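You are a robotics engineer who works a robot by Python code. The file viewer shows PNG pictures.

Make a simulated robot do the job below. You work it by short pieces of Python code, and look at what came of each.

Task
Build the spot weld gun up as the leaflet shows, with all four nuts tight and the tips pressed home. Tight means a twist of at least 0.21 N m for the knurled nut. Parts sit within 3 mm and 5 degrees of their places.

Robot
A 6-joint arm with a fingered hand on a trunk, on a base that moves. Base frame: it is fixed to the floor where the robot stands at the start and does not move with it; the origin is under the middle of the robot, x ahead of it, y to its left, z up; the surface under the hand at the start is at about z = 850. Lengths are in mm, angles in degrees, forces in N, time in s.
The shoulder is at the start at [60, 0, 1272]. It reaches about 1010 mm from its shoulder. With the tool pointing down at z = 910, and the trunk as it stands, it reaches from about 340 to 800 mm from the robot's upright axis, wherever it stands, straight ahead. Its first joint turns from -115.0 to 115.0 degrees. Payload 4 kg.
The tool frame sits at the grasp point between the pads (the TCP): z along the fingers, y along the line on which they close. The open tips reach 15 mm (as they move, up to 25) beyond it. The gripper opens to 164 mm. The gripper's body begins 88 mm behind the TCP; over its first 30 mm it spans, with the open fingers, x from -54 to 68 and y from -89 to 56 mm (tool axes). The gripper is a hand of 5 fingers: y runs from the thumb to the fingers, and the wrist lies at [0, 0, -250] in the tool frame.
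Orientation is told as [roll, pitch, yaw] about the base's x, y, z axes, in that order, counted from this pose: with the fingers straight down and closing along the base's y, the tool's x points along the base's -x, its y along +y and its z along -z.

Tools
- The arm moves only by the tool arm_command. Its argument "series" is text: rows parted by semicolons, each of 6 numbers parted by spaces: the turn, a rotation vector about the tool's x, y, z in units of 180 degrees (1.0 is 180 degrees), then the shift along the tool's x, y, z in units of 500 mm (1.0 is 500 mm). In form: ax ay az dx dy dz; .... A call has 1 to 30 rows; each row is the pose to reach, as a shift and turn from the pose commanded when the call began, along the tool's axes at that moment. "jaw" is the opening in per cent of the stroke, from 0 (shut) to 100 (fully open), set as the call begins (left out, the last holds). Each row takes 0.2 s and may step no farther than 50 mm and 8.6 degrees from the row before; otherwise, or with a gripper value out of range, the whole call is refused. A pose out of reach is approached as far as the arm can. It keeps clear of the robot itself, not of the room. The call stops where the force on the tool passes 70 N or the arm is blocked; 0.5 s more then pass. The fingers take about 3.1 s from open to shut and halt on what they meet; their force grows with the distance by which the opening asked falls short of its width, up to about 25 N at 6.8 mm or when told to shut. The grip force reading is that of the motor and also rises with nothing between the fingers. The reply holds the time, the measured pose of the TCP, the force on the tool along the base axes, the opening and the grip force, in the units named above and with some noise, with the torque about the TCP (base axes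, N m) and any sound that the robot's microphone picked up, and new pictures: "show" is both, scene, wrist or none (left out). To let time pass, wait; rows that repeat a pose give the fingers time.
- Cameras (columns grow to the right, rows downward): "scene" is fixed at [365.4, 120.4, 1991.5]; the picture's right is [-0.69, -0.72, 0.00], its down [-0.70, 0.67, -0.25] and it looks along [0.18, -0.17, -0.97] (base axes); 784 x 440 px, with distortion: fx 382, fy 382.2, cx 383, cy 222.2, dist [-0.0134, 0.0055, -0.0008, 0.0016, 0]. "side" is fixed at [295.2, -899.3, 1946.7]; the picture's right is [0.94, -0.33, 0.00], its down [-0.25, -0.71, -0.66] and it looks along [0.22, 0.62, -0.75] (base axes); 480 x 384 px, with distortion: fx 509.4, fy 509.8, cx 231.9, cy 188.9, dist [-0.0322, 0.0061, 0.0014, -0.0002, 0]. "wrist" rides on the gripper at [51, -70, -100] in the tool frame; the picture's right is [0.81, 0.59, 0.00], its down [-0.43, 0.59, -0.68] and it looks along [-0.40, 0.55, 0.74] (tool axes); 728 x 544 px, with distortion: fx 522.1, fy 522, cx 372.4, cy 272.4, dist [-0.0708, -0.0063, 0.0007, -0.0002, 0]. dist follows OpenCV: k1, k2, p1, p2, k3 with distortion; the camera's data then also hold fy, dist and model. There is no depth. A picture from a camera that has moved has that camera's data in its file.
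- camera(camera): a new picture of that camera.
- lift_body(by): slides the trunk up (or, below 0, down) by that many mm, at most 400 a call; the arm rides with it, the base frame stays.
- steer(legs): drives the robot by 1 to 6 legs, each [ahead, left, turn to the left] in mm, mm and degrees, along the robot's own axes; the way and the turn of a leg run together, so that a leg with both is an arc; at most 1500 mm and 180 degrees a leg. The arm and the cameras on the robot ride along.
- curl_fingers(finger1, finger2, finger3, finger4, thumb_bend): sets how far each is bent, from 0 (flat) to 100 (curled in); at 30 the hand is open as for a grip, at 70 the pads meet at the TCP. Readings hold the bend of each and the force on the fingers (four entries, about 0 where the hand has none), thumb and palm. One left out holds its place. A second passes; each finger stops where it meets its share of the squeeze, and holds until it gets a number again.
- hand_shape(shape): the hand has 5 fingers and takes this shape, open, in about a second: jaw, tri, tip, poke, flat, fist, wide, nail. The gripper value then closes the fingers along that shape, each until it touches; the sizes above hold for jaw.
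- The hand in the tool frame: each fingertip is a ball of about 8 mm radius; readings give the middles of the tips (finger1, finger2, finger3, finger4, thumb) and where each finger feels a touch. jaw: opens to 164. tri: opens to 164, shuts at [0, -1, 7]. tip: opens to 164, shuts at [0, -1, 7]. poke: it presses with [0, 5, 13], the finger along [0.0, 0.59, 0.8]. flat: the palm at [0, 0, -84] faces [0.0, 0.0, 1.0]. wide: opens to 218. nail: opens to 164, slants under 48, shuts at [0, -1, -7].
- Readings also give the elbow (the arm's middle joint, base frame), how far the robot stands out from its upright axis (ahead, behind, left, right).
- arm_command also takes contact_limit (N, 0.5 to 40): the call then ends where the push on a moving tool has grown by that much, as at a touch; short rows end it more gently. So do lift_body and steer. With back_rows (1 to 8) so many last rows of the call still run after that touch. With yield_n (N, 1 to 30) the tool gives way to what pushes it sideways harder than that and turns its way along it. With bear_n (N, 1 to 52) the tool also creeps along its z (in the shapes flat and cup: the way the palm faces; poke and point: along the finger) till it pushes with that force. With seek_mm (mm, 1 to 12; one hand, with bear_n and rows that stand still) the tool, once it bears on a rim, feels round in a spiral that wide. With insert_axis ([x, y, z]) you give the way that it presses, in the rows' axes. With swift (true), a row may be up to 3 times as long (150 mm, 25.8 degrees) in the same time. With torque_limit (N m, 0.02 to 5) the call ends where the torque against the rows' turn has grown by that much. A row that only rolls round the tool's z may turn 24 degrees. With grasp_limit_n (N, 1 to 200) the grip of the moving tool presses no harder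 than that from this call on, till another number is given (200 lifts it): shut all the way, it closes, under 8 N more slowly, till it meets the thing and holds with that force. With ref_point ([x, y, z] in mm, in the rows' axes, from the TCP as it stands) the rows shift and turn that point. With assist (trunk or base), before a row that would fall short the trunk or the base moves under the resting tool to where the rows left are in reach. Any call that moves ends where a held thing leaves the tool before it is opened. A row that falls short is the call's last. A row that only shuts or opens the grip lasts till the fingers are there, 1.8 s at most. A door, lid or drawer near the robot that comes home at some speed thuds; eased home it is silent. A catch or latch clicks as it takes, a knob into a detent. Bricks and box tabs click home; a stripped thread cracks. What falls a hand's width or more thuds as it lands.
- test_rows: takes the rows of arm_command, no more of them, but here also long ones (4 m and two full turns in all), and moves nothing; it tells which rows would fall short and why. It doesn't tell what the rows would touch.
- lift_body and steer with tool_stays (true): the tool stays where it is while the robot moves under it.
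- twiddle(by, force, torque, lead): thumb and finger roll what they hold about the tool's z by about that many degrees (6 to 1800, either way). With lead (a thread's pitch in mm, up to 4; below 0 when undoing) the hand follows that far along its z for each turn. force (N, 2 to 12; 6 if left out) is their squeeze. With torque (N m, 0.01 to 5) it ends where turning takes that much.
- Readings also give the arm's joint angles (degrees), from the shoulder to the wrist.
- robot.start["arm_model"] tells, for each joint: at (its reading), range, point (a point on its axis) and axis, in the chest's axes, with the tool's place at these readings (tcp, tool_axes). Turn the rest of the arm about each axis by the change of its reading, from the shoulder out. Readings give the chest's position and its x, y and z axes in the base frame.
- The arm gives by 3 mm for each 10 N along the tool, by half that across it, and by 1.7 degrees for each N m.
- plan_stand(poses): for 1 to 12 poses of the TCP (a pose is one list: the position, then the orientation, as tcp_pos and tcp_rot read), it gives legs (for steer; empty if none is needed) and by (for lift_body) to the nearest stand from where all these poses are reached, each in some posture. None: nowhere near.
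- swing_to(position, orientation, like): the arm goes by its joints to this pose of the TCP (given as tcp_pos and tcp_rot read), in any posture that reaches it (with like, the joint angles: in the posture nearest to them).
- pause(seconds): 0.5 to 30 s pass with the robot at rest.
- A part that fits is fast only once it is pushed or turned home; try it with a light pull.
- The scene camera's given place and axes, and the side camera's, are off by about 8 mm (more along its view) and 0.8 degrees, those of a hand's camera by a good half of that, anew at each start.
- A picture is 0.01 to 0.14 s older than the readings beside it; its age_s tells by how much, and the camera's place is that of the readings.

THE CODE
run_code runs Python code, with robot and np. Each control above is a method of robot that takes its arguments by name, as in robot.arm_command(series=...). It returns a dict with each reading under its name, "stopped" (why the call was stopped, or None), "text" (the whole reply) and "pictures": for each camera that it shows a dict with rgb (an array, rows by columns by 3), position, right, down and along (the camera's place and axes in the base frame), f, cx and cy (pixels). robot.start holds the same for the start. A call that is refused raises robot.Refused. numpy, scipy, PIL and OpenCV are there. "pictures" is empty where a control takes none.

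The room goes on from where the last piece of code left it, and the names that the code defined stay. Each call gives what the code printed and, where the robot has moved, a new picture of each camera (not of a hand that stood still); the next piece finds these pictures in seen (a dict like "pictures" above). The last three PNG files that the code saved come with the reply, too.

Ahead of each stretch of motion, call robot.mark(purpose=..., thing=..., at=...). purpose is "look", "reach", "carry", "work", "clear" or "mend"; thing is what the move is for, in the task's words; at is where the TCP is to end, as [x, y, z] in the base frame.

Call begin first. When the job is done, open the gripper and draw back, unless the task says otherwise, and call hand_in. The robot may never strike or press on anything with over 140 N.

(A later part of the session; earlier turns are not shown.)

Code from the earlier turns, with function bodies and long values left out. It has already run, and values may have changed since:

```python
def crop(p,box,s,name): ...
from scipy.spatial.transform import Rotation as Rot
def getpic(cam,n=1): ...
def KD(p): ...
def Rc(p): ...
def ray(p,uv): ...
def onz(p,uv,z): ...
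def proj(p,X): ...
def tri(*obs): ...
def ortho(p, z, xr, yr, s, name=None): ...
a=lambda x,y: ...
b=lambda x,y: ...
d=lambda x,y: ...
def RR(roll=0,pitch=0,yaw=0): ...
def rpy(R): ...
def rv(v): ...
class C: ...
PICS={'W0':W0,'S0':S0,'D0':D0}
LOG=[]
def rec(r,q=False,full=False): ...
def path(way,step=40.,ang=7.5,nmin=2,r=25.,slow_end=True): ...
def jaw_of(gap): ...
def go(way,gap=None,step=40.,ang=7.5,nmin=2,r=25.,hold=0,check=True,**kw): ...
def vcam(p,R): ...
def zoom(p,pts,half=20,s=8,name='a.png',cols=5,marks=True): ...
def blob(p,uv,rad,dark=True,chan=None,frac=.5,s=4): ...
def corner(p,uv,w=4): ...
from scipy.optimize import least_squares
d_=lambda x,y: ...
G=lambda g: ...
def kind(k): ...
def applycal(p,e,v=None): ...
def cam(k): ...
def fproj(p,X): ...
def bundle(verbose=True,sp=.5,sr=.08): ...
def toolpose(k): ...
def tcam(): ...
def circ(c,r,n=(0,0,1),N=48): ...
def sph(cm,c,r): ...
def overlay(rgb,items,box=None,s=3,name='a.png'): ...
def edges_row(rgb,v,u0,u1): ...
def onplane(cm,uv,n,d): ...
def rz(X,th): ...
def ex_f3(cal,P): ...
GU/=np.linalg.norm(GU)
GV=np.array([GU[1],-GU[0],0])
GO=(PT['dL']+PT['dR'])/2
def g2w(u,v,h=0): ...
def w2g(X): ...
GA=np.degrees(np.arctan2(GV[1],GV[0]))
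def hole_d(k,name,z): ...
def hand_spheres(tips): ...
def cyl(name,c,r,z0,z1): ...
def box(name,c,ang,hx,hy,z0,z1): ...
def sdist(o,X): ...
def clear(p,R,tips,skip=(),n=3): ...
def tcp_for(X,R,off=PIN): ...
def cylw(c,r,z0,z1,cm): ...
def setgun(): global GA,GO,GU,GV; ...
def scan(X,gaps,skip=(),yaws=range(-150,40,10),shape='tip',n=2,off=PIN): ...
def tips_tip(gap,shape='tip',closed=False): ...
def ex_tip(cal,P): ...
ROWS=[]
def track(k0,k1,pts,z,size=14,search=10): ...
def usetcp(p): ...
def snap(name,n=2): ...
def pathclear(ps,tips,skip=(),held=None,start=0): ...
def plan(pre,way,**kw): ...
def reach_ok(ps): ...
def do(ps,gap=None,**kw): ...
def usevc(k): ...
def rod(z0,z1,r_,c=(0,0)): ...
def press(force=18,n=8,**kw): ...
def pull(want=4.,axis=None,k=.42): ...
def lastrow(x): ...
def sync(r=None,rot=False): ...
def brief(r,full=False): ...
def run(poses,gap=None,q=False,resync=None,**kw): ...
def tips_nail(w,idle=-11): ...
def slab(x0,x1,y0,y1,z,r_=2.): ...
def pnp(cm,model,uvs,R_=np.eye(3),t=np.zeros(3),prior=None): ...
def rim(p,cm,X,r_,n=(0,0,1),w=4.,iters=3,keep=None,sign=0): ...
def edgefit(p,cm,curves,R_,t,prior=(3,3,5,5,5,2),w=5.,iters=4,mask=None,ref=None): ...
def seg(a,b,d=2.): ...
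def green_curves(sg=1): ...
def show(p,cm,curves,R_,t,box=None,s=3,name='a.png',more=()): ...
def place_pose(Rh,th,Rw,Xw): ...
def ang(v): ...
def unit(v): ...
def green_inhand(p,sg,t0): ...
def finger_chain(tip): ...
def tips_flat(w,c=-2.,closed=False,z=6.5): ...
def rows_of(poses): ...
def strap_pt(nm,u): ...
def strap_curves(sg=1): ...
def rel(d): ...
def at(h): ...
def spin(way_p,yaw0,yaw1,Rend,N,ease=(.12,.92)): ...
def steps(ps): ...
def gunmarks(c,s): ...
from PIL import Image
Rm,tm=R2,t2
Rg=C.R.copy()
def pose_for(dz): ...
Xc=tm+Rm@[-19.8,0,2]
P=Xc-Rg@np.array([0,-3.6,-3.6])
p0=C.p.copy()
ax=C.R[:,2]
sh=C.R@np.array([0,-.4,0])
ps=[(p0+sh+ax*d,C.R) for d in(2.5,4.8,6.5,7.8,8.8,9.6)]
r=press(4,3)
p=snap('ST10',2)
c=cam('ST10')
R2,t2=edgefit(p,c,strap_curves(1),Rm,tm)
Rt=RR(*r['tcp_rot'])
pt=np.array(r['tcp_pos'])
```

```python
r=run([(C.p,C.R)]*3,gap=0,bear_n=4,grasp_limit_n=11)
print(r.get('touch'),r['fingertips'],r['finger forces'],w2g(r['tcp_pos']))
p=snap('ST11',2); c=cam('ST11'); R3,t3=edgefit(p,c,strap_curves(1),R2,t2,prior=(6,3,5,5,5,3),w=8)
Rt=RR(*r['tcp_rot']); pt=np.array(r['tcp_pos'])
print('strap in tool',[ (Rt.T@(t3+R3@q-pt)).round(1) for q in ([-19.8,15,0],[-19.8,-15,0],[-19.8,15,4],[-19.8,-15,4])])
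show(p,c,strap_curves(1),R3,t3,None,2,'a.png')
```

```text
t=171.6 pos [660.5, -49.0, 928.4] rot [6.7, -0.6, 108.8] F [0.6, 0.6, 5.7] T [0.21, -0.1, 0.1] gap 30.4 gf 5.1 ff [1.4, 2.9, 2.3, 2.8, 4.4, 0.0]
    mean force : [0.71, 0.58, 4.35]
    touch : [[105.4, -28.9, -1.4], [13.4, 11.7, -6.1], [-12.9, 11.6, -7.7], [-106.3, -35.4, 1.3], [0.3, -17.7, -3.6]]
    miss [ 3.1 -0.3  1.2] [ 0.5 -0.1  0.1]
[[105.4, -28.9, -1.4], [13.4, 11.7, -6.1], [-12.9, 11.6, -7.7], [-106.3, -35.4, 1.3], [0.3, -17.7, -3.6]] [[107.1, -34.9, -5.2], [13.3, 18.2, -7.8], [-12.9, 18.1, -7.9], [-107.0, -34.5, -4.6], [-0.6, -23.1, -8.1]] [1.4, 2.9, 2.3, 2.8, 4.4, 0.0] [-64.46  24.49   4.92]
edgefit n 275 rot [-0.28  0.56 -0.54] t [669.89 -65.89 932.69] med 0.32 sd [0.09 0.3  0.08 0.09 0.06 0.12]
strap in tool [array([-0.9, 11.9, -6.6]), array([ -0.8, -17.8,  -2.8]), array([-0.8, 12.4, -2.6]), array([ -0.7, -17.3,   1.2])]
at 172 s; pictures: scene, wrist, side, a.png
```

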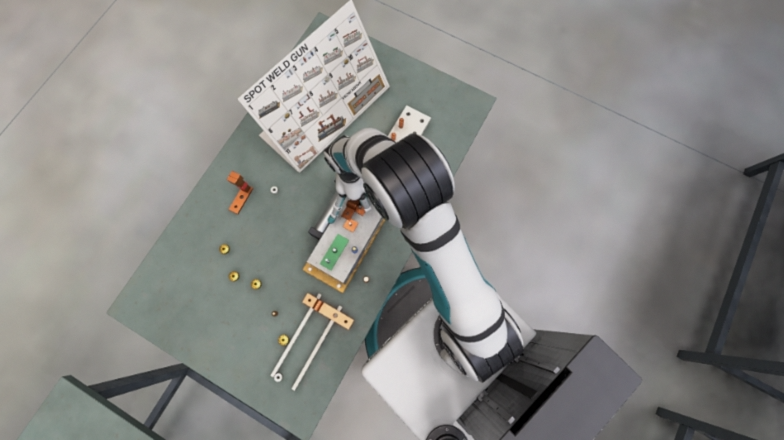

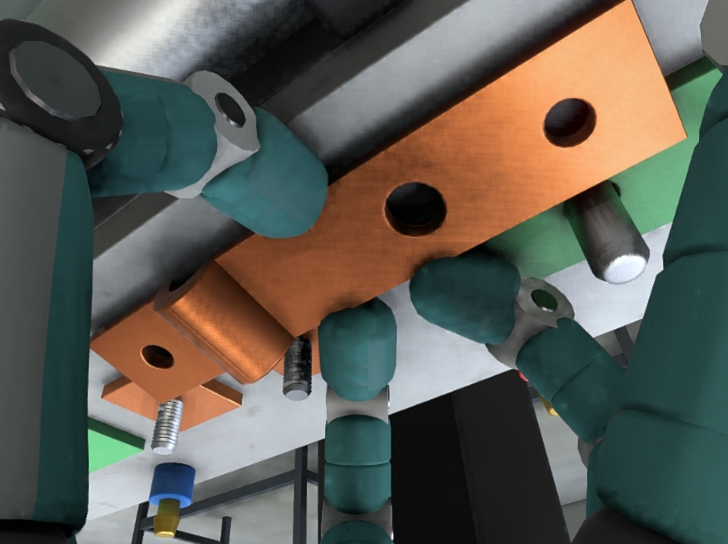

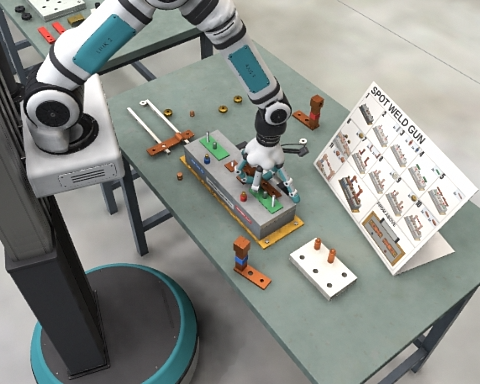

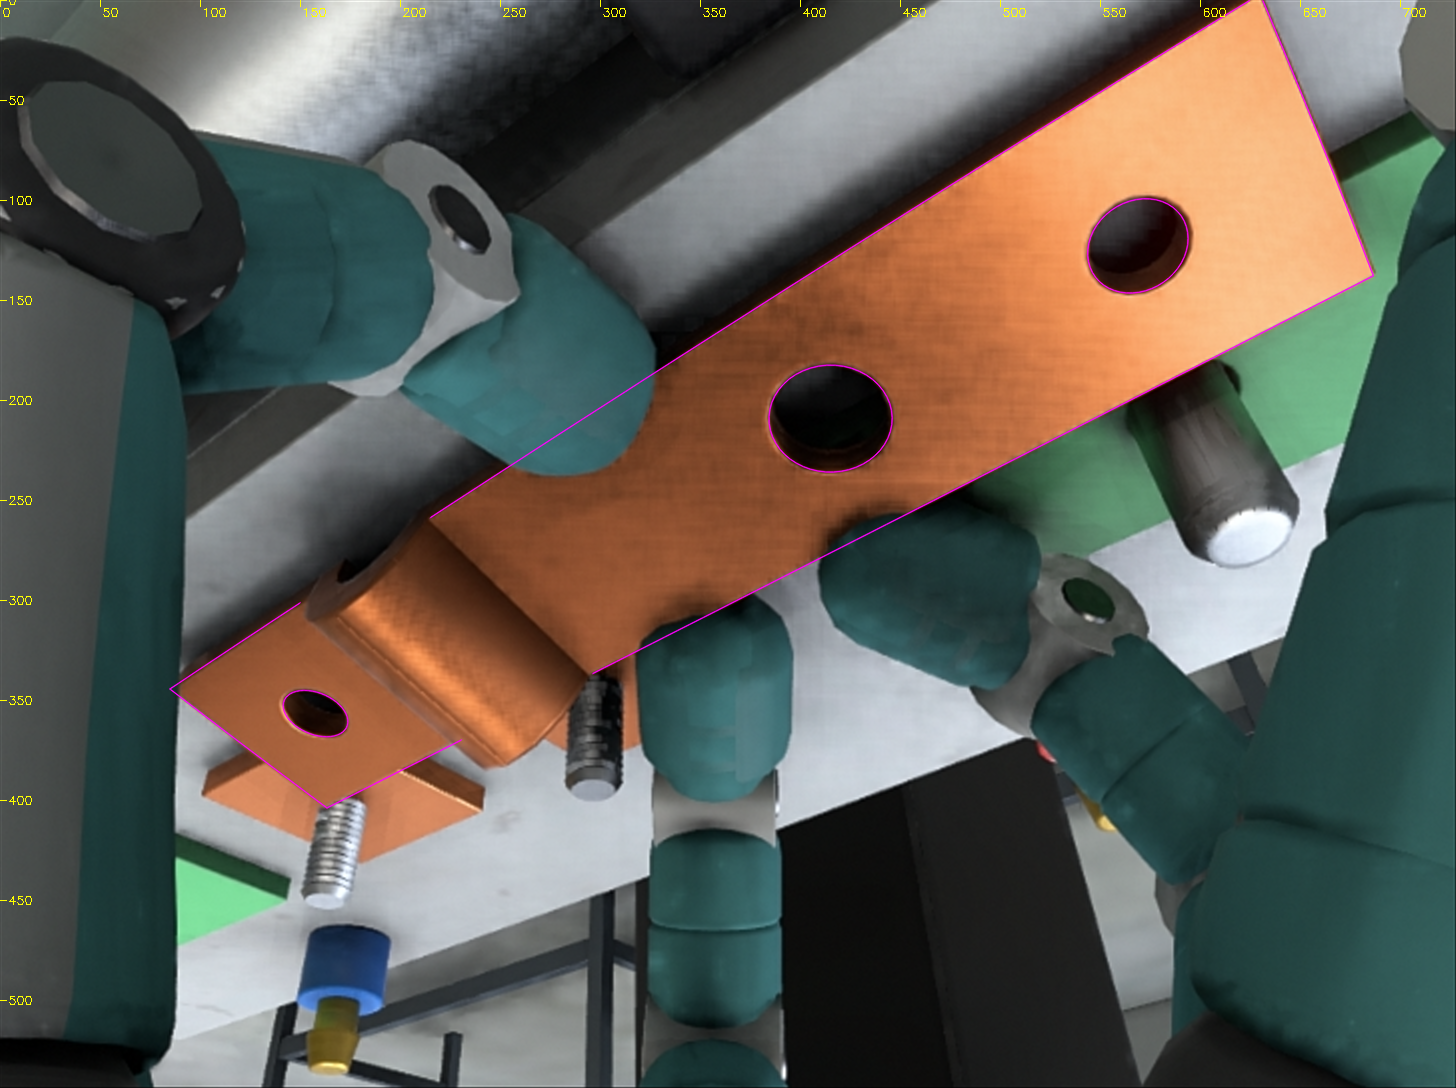

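```python
r=rec(robot.curl_fingers(finger1=0,finger4=0))
print(r.get('touch'),r['fingertips'],r['finger forces'],r['gripper_force'])
def inhand(name,R_,t_,curves,prior=(6,3,5,5,5,3),w=8,draw=True,more=None):
    p=snap(name,2); c=cam(name); R3,t3=edgefit(p,c,curves,R_,t_,prior=prior,w=w)
    r=C.last; Rt=RR(*r['tcp_rot']); pt=np.array(r['tcp_pos'])
    if draw: show(p,c,curves,R3,t3,None,2,'a.png',more(c) if more else ())
    return Rt.T@R3,Rt.T@(t3-pt),R3,t3
Rh,th,R3,t3=inhand('ST12',R3,t3,strap_curves(1))
print('strap in tool',[(th+Rh@q).round(1) for q in ([-19.8,15,0],[-19.8,-15,0],[-19.8,15,4],[-19.8,-15,4])])
```

```text
t=172.6 pos [660.5, -49.4, 928.2] rot [6.9, -0.4, 108.8] F [0.7, 1.2, 4.6] T [0.02, -0.08, 0.02] gap 95.6 gf 6.1 ff [0.0, 3.4, 2.2, 0.0, 7.3, 0.0]
    mean force : [0.01, 1.18, 5.33]
    touch : [None, [12.7, 11.3, -5.0], [-13.3, 11.5, -7.2], None, [-0.5, -17.5, -3.7]]
[None, [12.7, 11.3, -5.0], [-13.3, 11.5, -7.2], None, [-0.5, -17.5, -3.7]] [[110.1, -37.7, -8.8], [13.3, 18.2, -7.8], [-12.9, 18.1, -7.9], [-110.6, -35.7, -10.5], [-0.6, -23.1, -8.1]] [0.0, 3.4, 2.2, 0.0, 7.3, 0.0] 6.1
edgefit n 276 rot [ 0.12 -0.07  0.03] t [670.03 -65.97 932.63] med 0.38 sd [0.09 0.3  0.08 0.1  0.06 0.12]
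strap in tool [array([-1.1, 11.8, -6.7]), array([ -1.1, -18. ,  -3.1]), array([-1.1, 12.3, -2.7]), array([ -1. , -17.5,   0.9])]
at 173 s; pictures: scene, wrist, side, a.png
```

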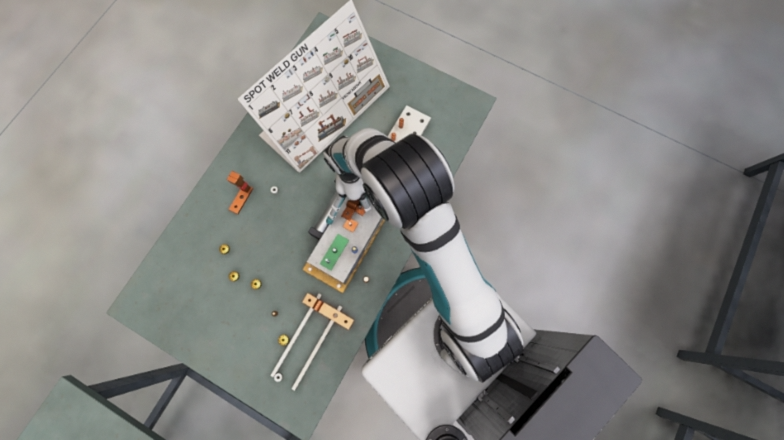

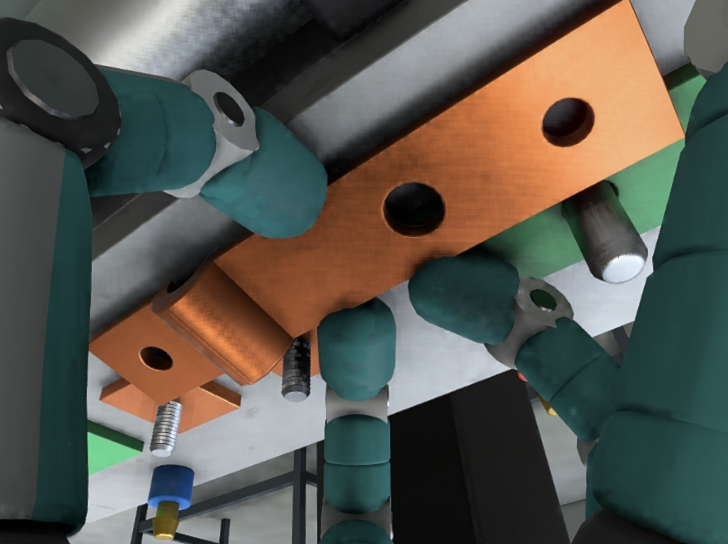

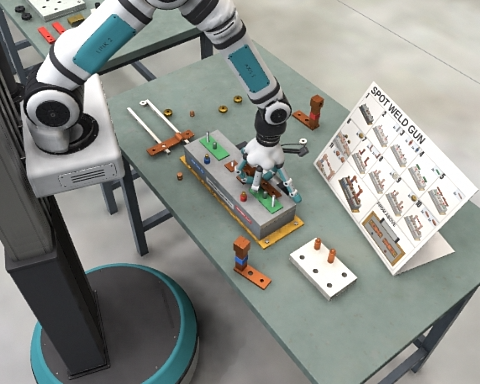

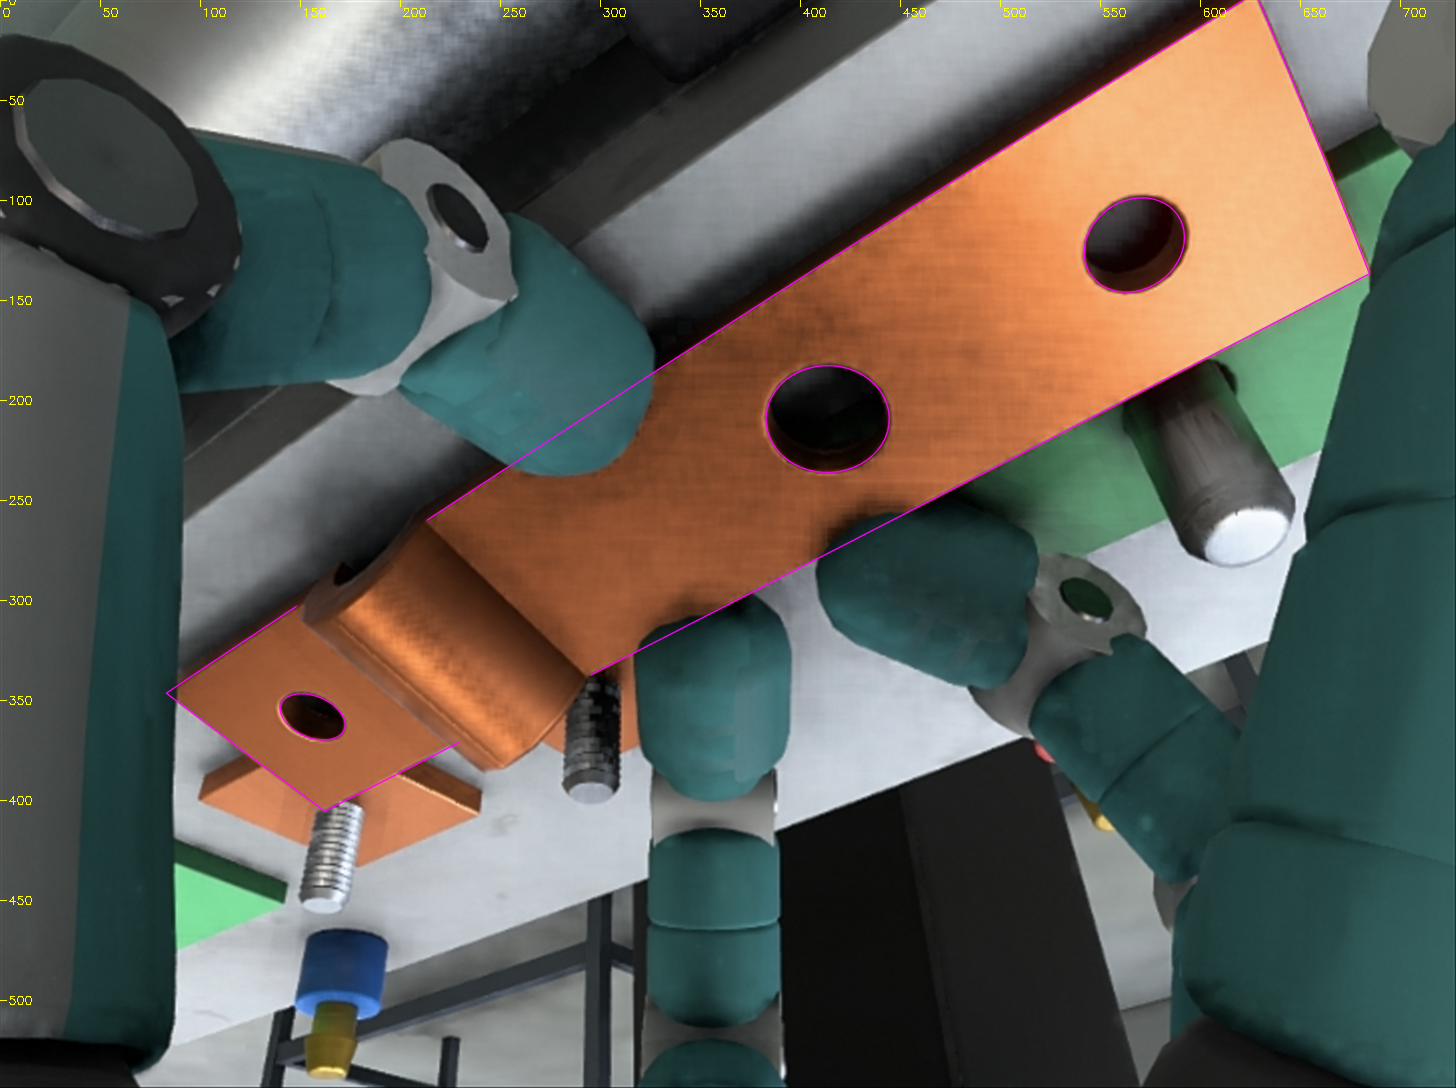

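```python
p0=C.p.copy(); up=np.array([0,0,1.])+GV*.1
r=run([(p0+up*d,C.R) for d in(2,5,8,10)],resync=False)
print(r.get('touch'),r['fingertips'],r['finger forces'],r['gripper_force'])
Rt=RR(*r['tcp_rot']); pt=np.array(r['tcp_pos'])
Rh,th,R3,t3=inhand('ST13',Rt@Rh,pt+Rt@th,strap_curves(1),w=12,prior=(8,4,5,5,5,4))
print('strap in tool',[(th+Rh@q).round(1) for q in ([-19.8,15,0],[-19.8,-15,0],[-19.8,15,4],[-19.8,-15,4])], Rot.from_matrix(Rh).as_rotvec(degrees=True))
```

```text
t=173.7 pos [657.2, -49.1, 933.7] rot [7.1, -0.4, 108.7] F [0.2, 1.2, -2.0] T [-0.02, -0.01, -0.01] gap 94.7 gf 3.1 ff [0.0, 1.6, 2.0, 0.1, 3.0, 0.1]
    touch : [None, [11.9, 11.2, -6.3], [-13.1, 10.7, -3.3], None, [-1.7, -19.0, -0.4]]
    miss [-1.1 -0.6 -3.3] [0.2 0.2 0. ]
[None, [11.9, 11.2, -6.3], [-13.1, 10.7, -3.3], None, [-1.7, -19.0, -0.4]] [[109.3, -36.7, -6.8], [11.6, 16.7, -7.3], [-12.3, 16.3, -8.0], [-109.2, -34.8, -7.7], [-0.5, -24.2, -7.4]] [0.0, 1.6, 2.0, 0.1, 3.0, 0.1] 3.1
edgefit n 235 rot [-0.62  4.08 -1.58] t [668.5  -65.09 938.55] med 1.03 sd [0.19 0.59 0.13 0.14 0.08 0.19]
strap in tool [array([-1.4,  9.3, -8.7]), array([ -0.7, -20.2,  -3. ]), array([-1.5, 10. , -4.8]), array([ -0.7, -19.4,   1. ])] [-10.97  -0.73   1.5 ]
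at 174 s; pictures: scene, wrist, side, a.png
```

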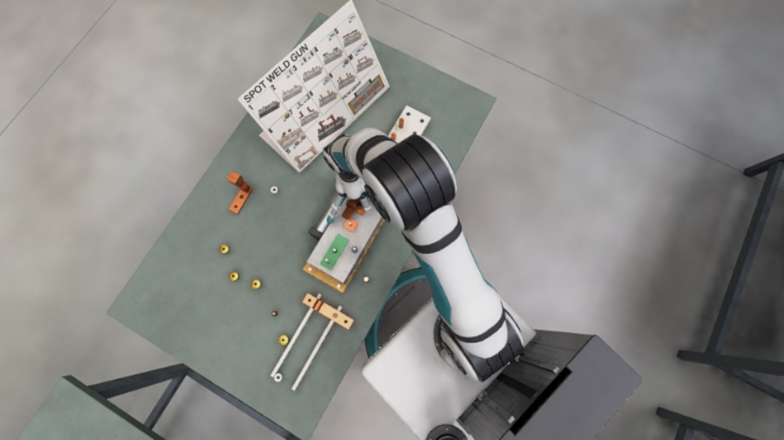

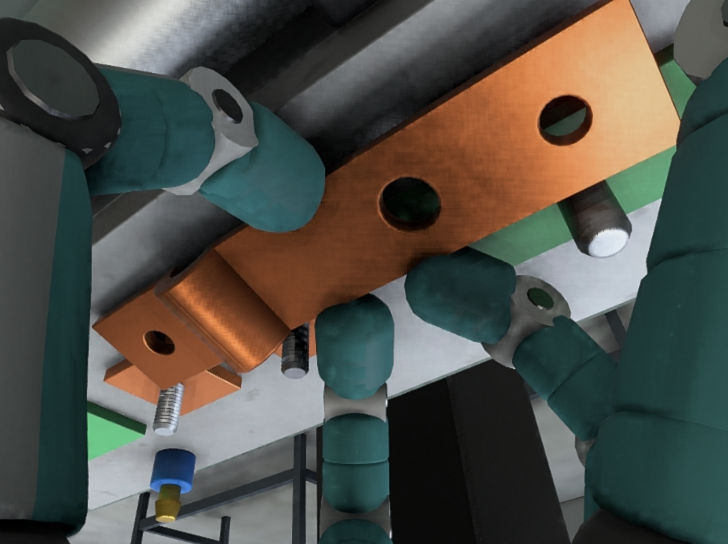

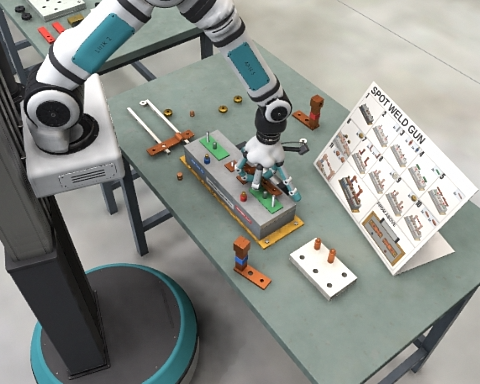

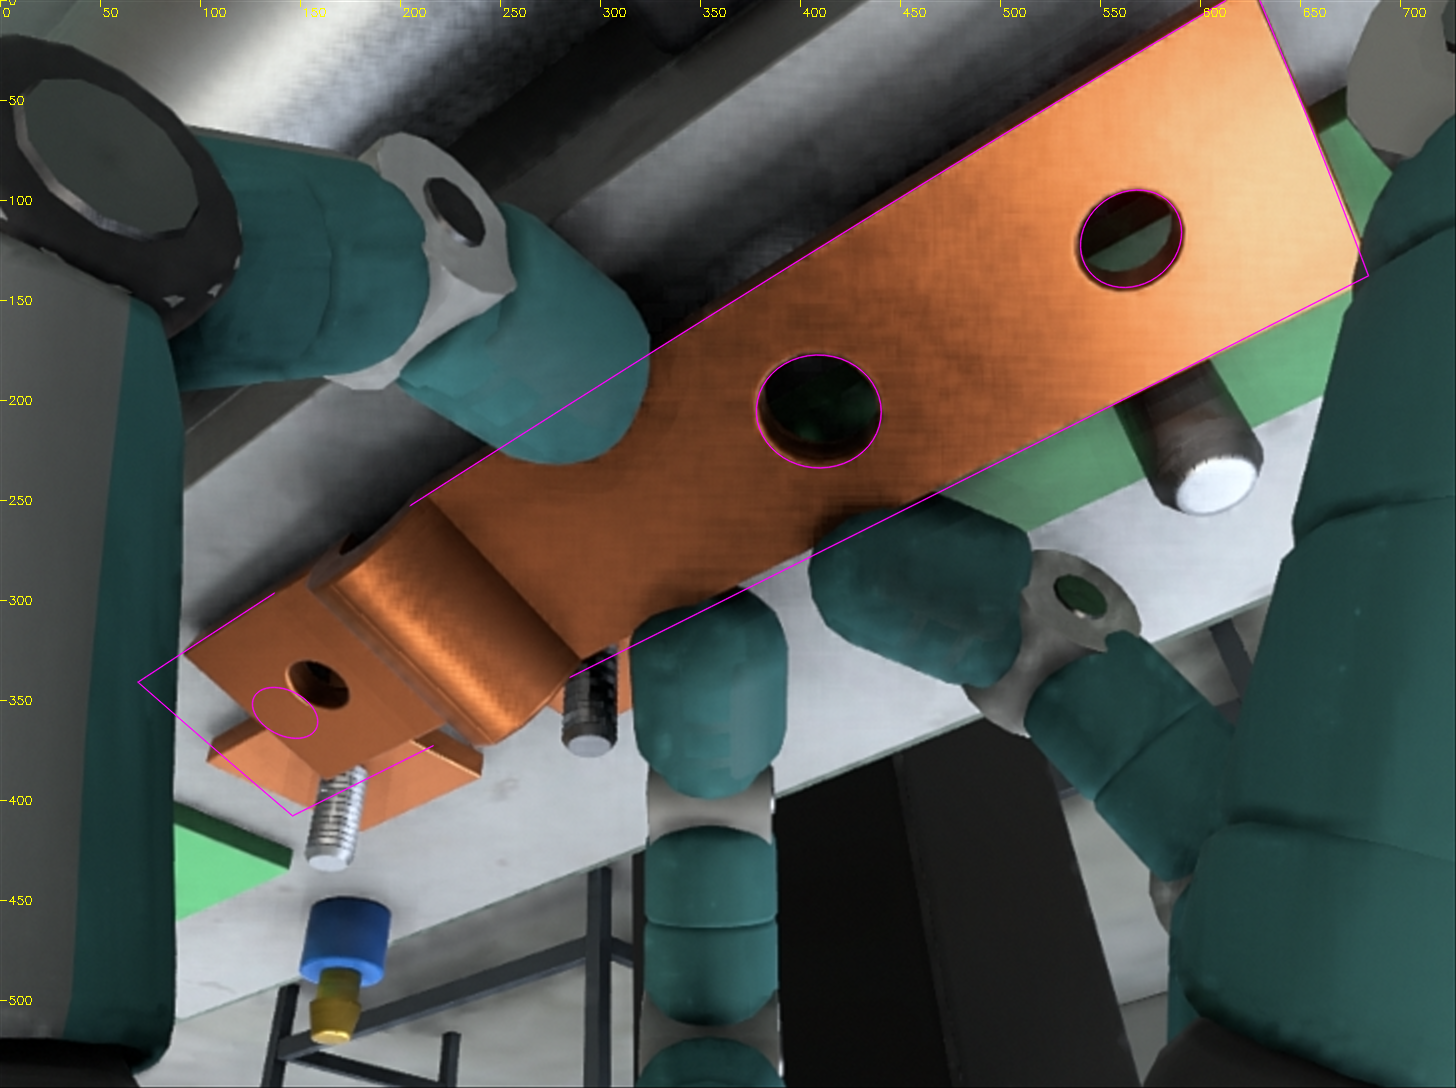

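```python
p=PICS['ST13']; c=cam('ST13')
def fitpts(c,model,uv,R_,t_,prior=None):
    model=np.array(model,float); uv=np.array(uv,float)
    f=lambda x:np.r_[(fproj(c,model@(rv(x[:3])@R_).T+t_+x[3:])-uv).ravel(),x/np.array(prior if prior is not None else [20]*6,float)]
    s=least_squares(f,np.zeros(6)); print('res',s.fun[:-6].round(1)); return rv(s.x[:3])@R_,t_+s.x[3:]
R4,t4=fitpts(c,[(0,0,0),(35,0,0),(-87,0,0),(-102.5,-15,0),(-102.5,15,0)],[(409,204),(565,119.5),(159,342),(93,327),(164,388)],R3,t3)
R4,t4=edgefit(p,c,strap_curves(1),R4,t4,w=4)
r=C.last; Rt=RR(*r['tcp_rot']); pt=np.array(r['tcp_pos']); Rh,th=Rt.T@R4,Rt.T@(t4-pt)
print(Rot.from_matrix(Rh).as_rotvec(degrees=True))
for x in (-102,-32,-20,-8,53):
    print(x,'gun',[w2g(t4+R4@[x,y,z]).round(1) for y,z in((15,4),(-15,4))],'tool',[(th+Rh@[x,y,z]).round(1) for y,z in((15,0),(-15,0))])
show(p,c,strap_curves(1),R4,t4,None,2,'a.png')
for x in LOG:
    if 132<x['t']<138: print(x['t'],x['gripper_force'],x['finger forces'],x['bend'],x['ft_force'])
print(C.last['bend'])
```

```text
res [ 0.1  0.2 -0.2  0.   0.7 -0.2 -1.6 -1.1  1.3  1. ]
edgefit n 277 rot [ 0.3   0.15 -0.27] t [667.55 -65.05 937.08] med 0.28 sd [0.1  0.32 0.08 0.09 0.05 0.12]
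[-10.37   3.31   0.03]
-102 gun [array([19.4,  7.1,  9.3]), array([20. , 35.7,  0.2])] tool [array([-83.5,  11. ,  -0.9]), array([-83.3, -18.5,   4.5])]
-32 gun [array([-50.5,   9.8,  12.7]), array([-49.9,  38.4,   3.7])] tool [array([-13.6,  10.7,  -4.9]), array([-13.5, -18.8,   0.5])]
-20 gun [array([-62.5,  10.2,  13.3]), array([-61.8,  38.8,   4.3])] tool [array([-1.6, 10.6, -5.6]), array([ -1.5, -18.9,  -0.2])]
-8 gun [array([-74.5,  10.7,  13.9]), array([-73.8,  39.3,   4.9])] tool [array([10.3, 10.6, -6.3]), array([ 10.5, -18.9,  -0.9])]
53 gun [array([-135.3,   13. ,   16.9]), array([-134.7,   41.6,    7.9])] tool [array([71.2, 10.3, -9.8]), array([ 71.4, -19.2,  -4.4])]
132.1 8.3 [0.4, 4.2, 3.6, 0.1, 7.6, 0.0] [8.0, 67.0, 67.0, 0.0, 53.0] [-0.1, -0.4, 2.9]
133.2 6.7 [0.0, 3.2, 3.0, 0.1, 6.4, 0.0] [9.0, 67.0, 67.0, 0.0, 53.0] [-0.2, 0.7, 0.1]
137.3 6.7 [0.1, 3.1, 3.1, 0.1, 6.6, 0.0] [8.0, 67.0, 67.0, 0.0, 53.0] [0.3, -0.6, -0.2]
[7.0, 70.0, 70.0, 8.0, 56.0]
at 174 s; pictures: a.png
```

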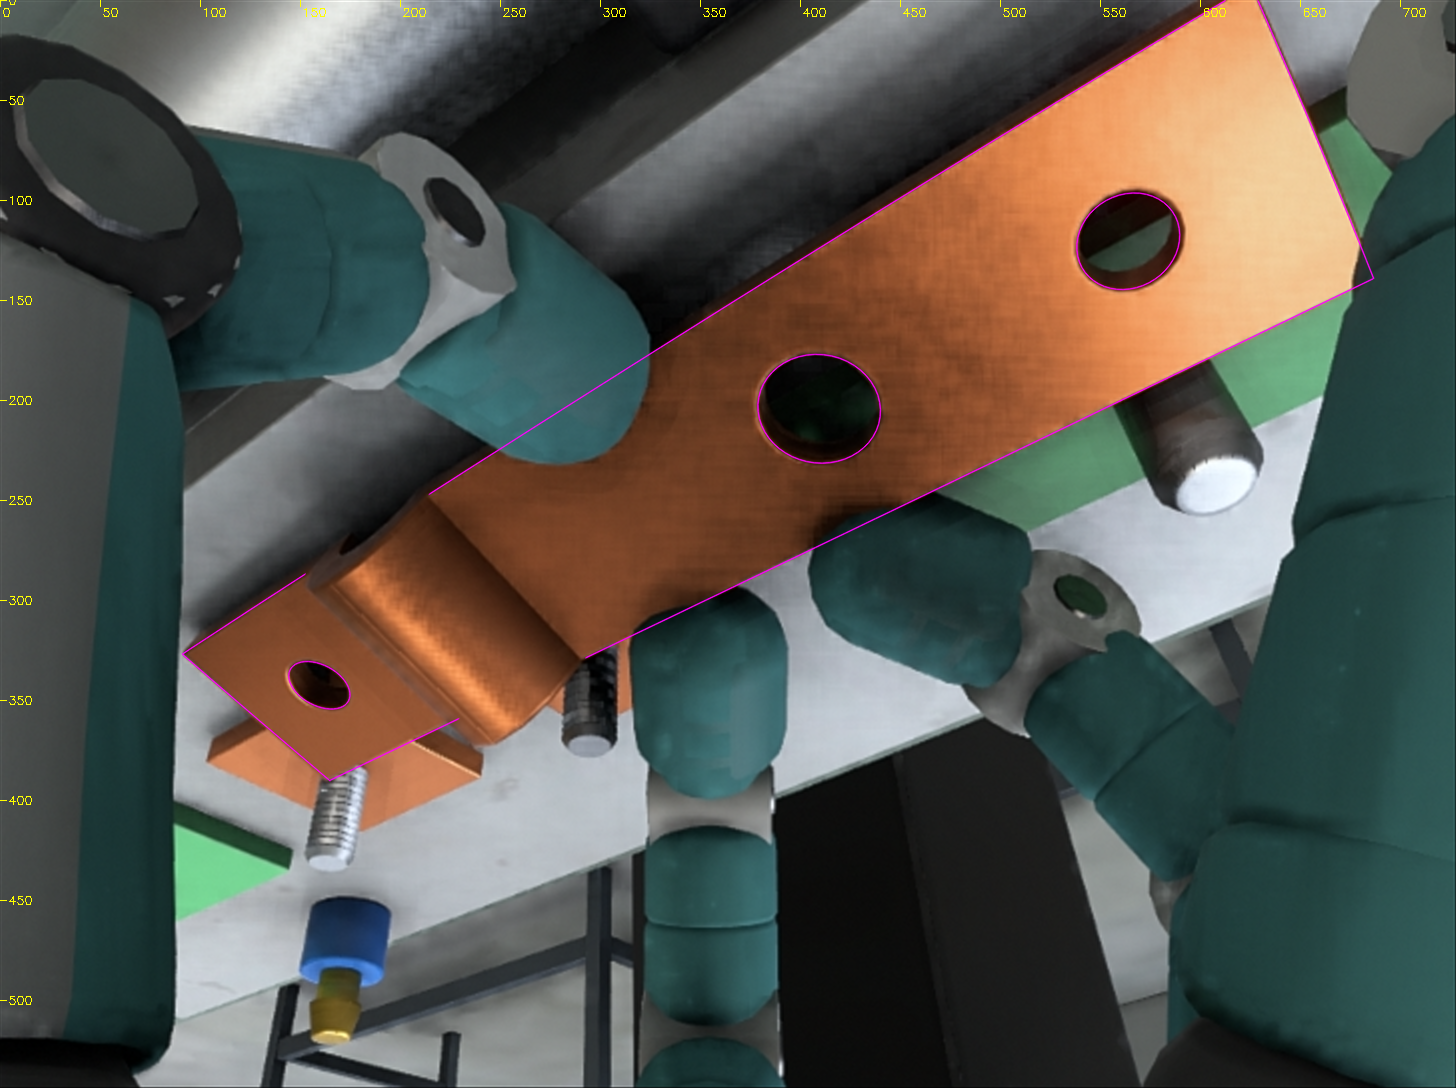

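```python
r=rec(robot.pause(seconds=2))
print(r.get('touch'),r['fingertips'],r['finger forces'],r['gripper_force'],r.get('mean force'))
Rh0,th0=Rh.copy(),th.copy()
Rt=RR(*r['tcp_rot']); pt=np.array(r['tcp_pos'])
Rh,th,R4,t4=inhand('ST14',Rt@Rh,pt+Rt@th,strap_curves(1),w=5)
print(Rot.from_matrix(Rh).as_rotvec(degrees=True))
for x in (-102,-32,-20,-8,53):
    print(x,'gun',[w2g(t4+R4@[x,y,z]).round(1) for y,z in((15,4),(-15,4))],'tool',[(th+Rh@[x,y,z]).round(1) for y,z in((15,0),(-15,0))])
a_=PICS['ST13']['rgb'].astype(int); b_=PICS['ST14']['rgb'].astype(int)
Image.fromarray(np.clip(128+(b_-a_)*2,0,255).astype('u1')).resize((1456,1088)).save('d.png')
```

```text
t=175.7 pos [657.5, -49.2, 933.6] rot [7.1, -0.2, 108.7] F [1.0, 0.6, -3.1] T [-0.03, 0.01, 0.02] gap 94.6 gf 2.8 ff [0.1, 1.3, 1.9, 0.0, 2.8, 0.1]
    mean force : [-0.13, 0.14, -2.11]
    touch : [None, [11.3, 10.6, -5.8], [-13.3, 9.4, -2.7], None, [-1.2, -18.8, -0.4]]
[None, [11.3, 10.6, -5.8], [-13.3, 9.4, -2.7], None, [-1.2, -18.8, -0.4]] [[109.3, -36.7, -6.8], [11.6, 16.7, -7.3], [-12.3, 16.3, -8.0], [-109.2, -34.8, -7.7], [-0.5, -24.2, -7.4]] [0.1, 1.3, 1.9, 0.0, 2.8, 0.1] 2.8 [-0.13, 0.14, -2.11]
edgefit n 278 rot [ 0.25  0.66 -0.12] t [667.69 -65.2  936.49] med 0.37 sd [0.1  0.34 0.09 0.09 0.05 0.12]
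[-10.91   2.84   0.03]
-102 gun [array([19.2,  7.4,  9.3]), array([19.9, 35.9, -0. ])] tool [array([-83.5,  11. ,  -1.3]), array([-83.4, -18.4,   4.4])]
-32 gun [array([-50.6,   9.9,  12.4]), array([-50. ,  38.4,   3.1])] tool [array([-13.6,  10.7,  -4.8]), array([-13.5, -18.7,   0.9])]
-20 gun [array([-62.6,  10.3,  12.9]), array([-62. ,  38.9,   3.7])] tool [array([-1.6, 10.7, -5.3]), array([ -1.5, -18.8,   0.3])]
-8 gun [array([-74.6,  10.8,  13.5]), array([-74. ,  39.3,   4.2])] tool [array([10.3, 10.6, -5.9]), array([ 10.5, -18.8,  -0.3])]
53 gun [array([-135.5,   13. ,   16.2]), array([-134.9,   41.5,    6.9])] tool [array([71.3, 10.4, -8.9]), array([ 71.4, -19.1,  -3.3])]
at 176 s; pictures: scene, wrist, side, a.png, d.png
```

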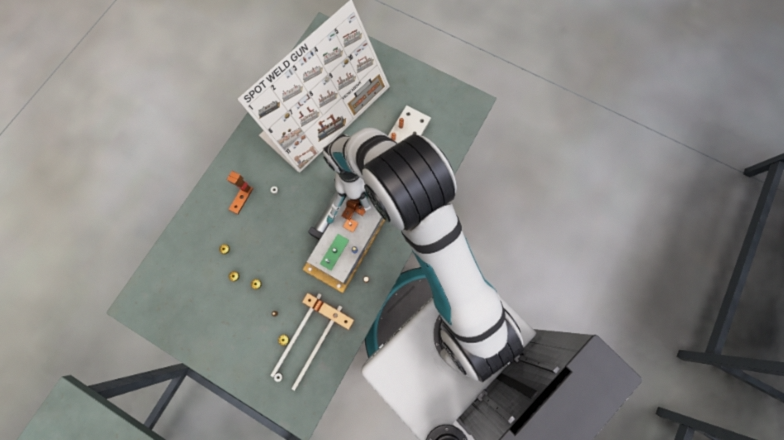

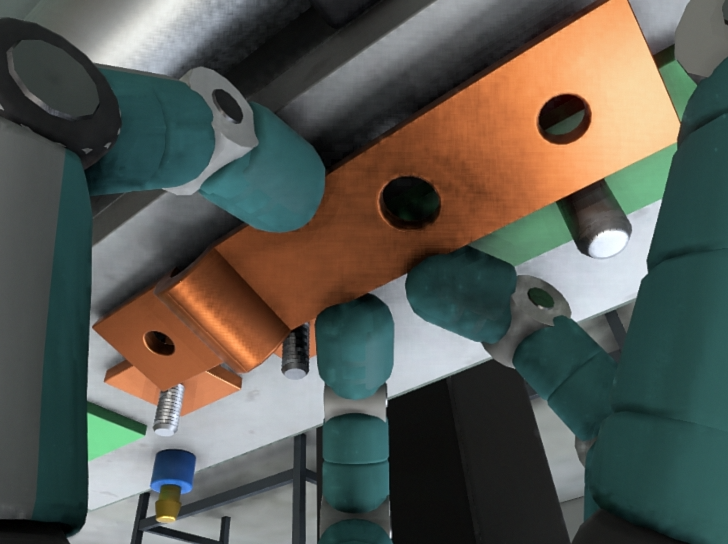

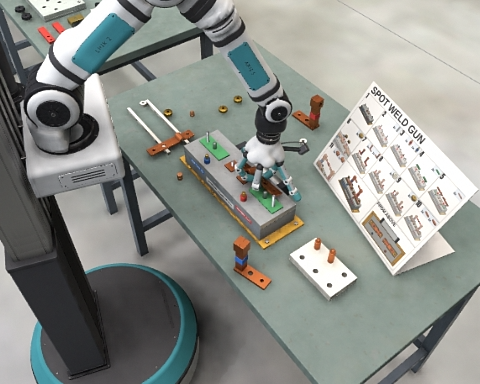

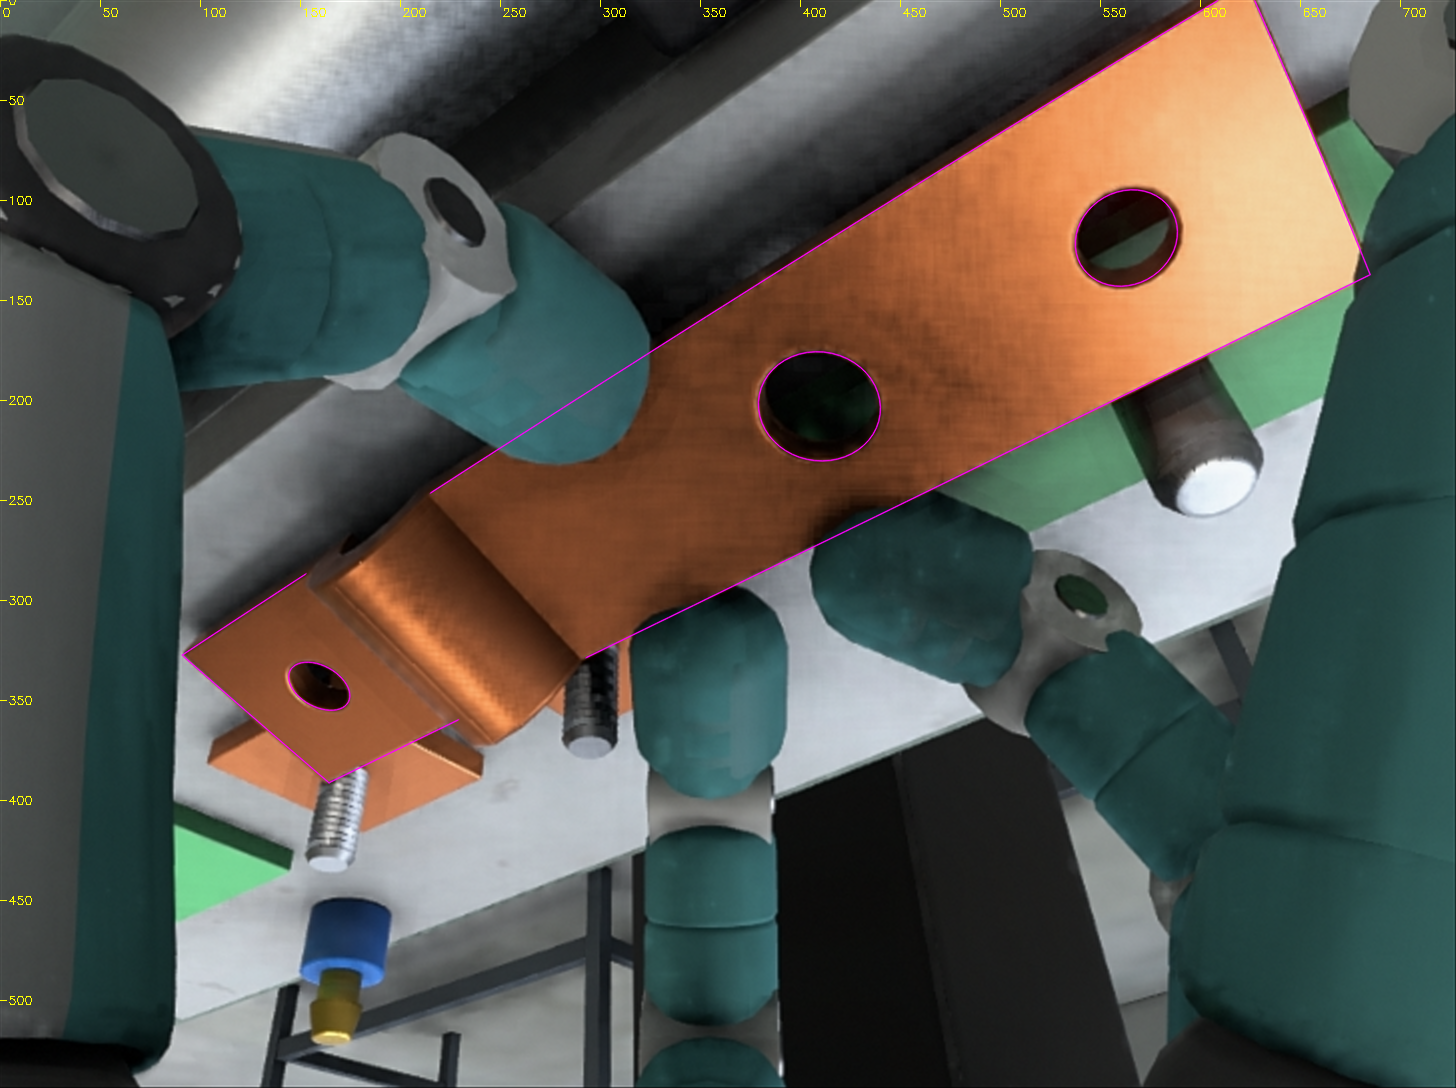

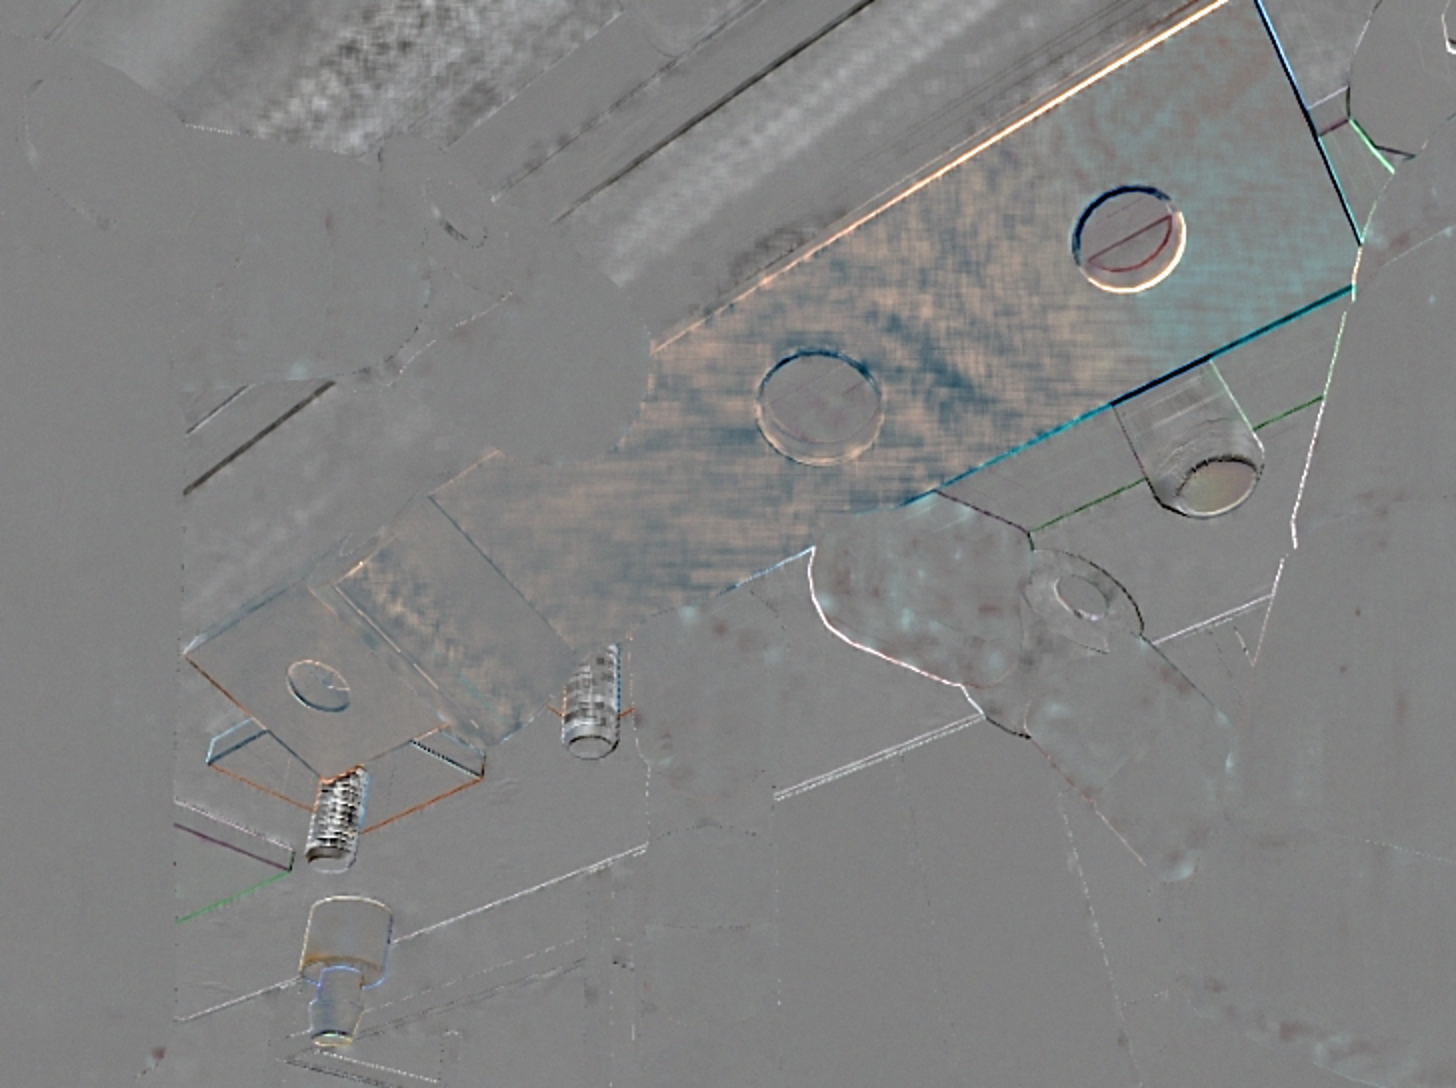

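```python
Rm0,tm0=Rm.copy(),tm.copy()
Plow=ROWS[-1]['start'][0].copy(); print(Plow,C.p)
lam=5.
Rn=rv(GU*lam)@RR(0,0,109.3-180); print(rpy(Rn),Rn[:,2]@GV, Rg[:,2]@GV)
Xc=tm0+Rm0@[-15,0,2.5]
# fingers' ball centres 8 over the gun top
P=Xc-Rn@np.array([0,-3.3,0]); P[2]+=GO[2]+8-(P+Rn@[0,23,-7.8])[2]; print(w2g(P),'thumb',w2g(P+Rn@[0,-29,-7]),'f',w2g(P+Rn@[17,23,-7.8]))
print(clear(P,Rn,tips_nail(42),skip=('gun',),n=6))
for H in (40,48,56):
    top=Plow+np.array([0,0,H]); sv=(C.p.copy(),C.R.copy()); C.p=top
    ps=[(top,C.R@rv([0,0,-a])) for a in np.linspace(0,180,17)[1:]]
    print(H,rpy(ps[3][1]),rpy(ps[-1][1]),pathclear(ps,tips_nail(42))); C.p,C.R=sv
# final placing
Rf=RR(0,0,GA-90)
for H in(30,22,16,12):
    Pf=g2w(-100,3.3,H+0); print(H,clear(Pf,Rf,tips_nail(30),n=4))
```

```text
[657.36 -48.76 927.02] [658.32 -48.46 937.02]
[ -5.     0.18 -70.71] -0.0871557427476582 -0.12186934340514749
[-67.55  28.95   2.23] thumb [-68.61   0.69  11.73] f [-49.72  51.91   8.05]
[(-4.9, 'cylinder', 'f3.2'), (-2.1, 'cstudL', 'f1.2'), (-1.4, 'studR', 'f4.1'), (-0.8, 'greenR', 'f5.2'), (3.0, 'padL', 'f1.2'), (9.4, 'fitR2', 'f5.1')]
40 [  4.83  -5.07 153.49] [ -7.     0.18 -71.31] [(18.7, 'cstudR', 'f5.2', 9), (20.0, 'studR', 'f4.2', 15), (22.9, 'dowR', 'f2.2', 2), (29.2, 'cstudL', 'f1.2', 15)]
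48 [  4.83  -5.07 153.49] [ -7.     0.18 -71.31] [(25.0, 'studR', 'f4.2', 15), (26.4, 'cstudR', 'f5.2', 9), (30.3, 'dowR', 'f2.2', 2), (36.1, 'cstudL', 'f1.2', 15)]
56 [  4.83  -5.07 153.49] [ -7.     0.18 -71.31] [(30.8, 'studR', 'f4.2', 15), (34.2, 'cstudR', 'f5.2', 9), (37.8, 'dowR', 'f2.2', 2), (43.2, 'cstudL', 'f1.2', 15)]
30 [(9.1, 'fitR2', 'f5.1'), (10.3, 'dowR', 'f3.2'), (19.8, 'fitR', 'f5.2'), (24.4, 'greenR', 'f5.2')]
22 [(2.9, 'fitR2', 'f5.1'), (7.2, 'dowR', 'f3.2'), (12.5, 'fitR', 'f5.2'), (16.4, 'greenR', 'f5.2')]
16 [(-0.1, 'fitR2', 'f5.1'), (6.9, 'dowR', 'f3.2'), (7.2, 'fitR', 'f5.2'), (10.5, 'greenR', 'f5.2')]
12 [(-0.6, 'fitR2', 'f5.1'), (3.8, 'fitR', 'f5.2'), (6.5, 'greenR', 'f5.2'), (6.9, 'dowR', 'f3.2')]
at 176 s; pictures: none, as the robot has not moved
```

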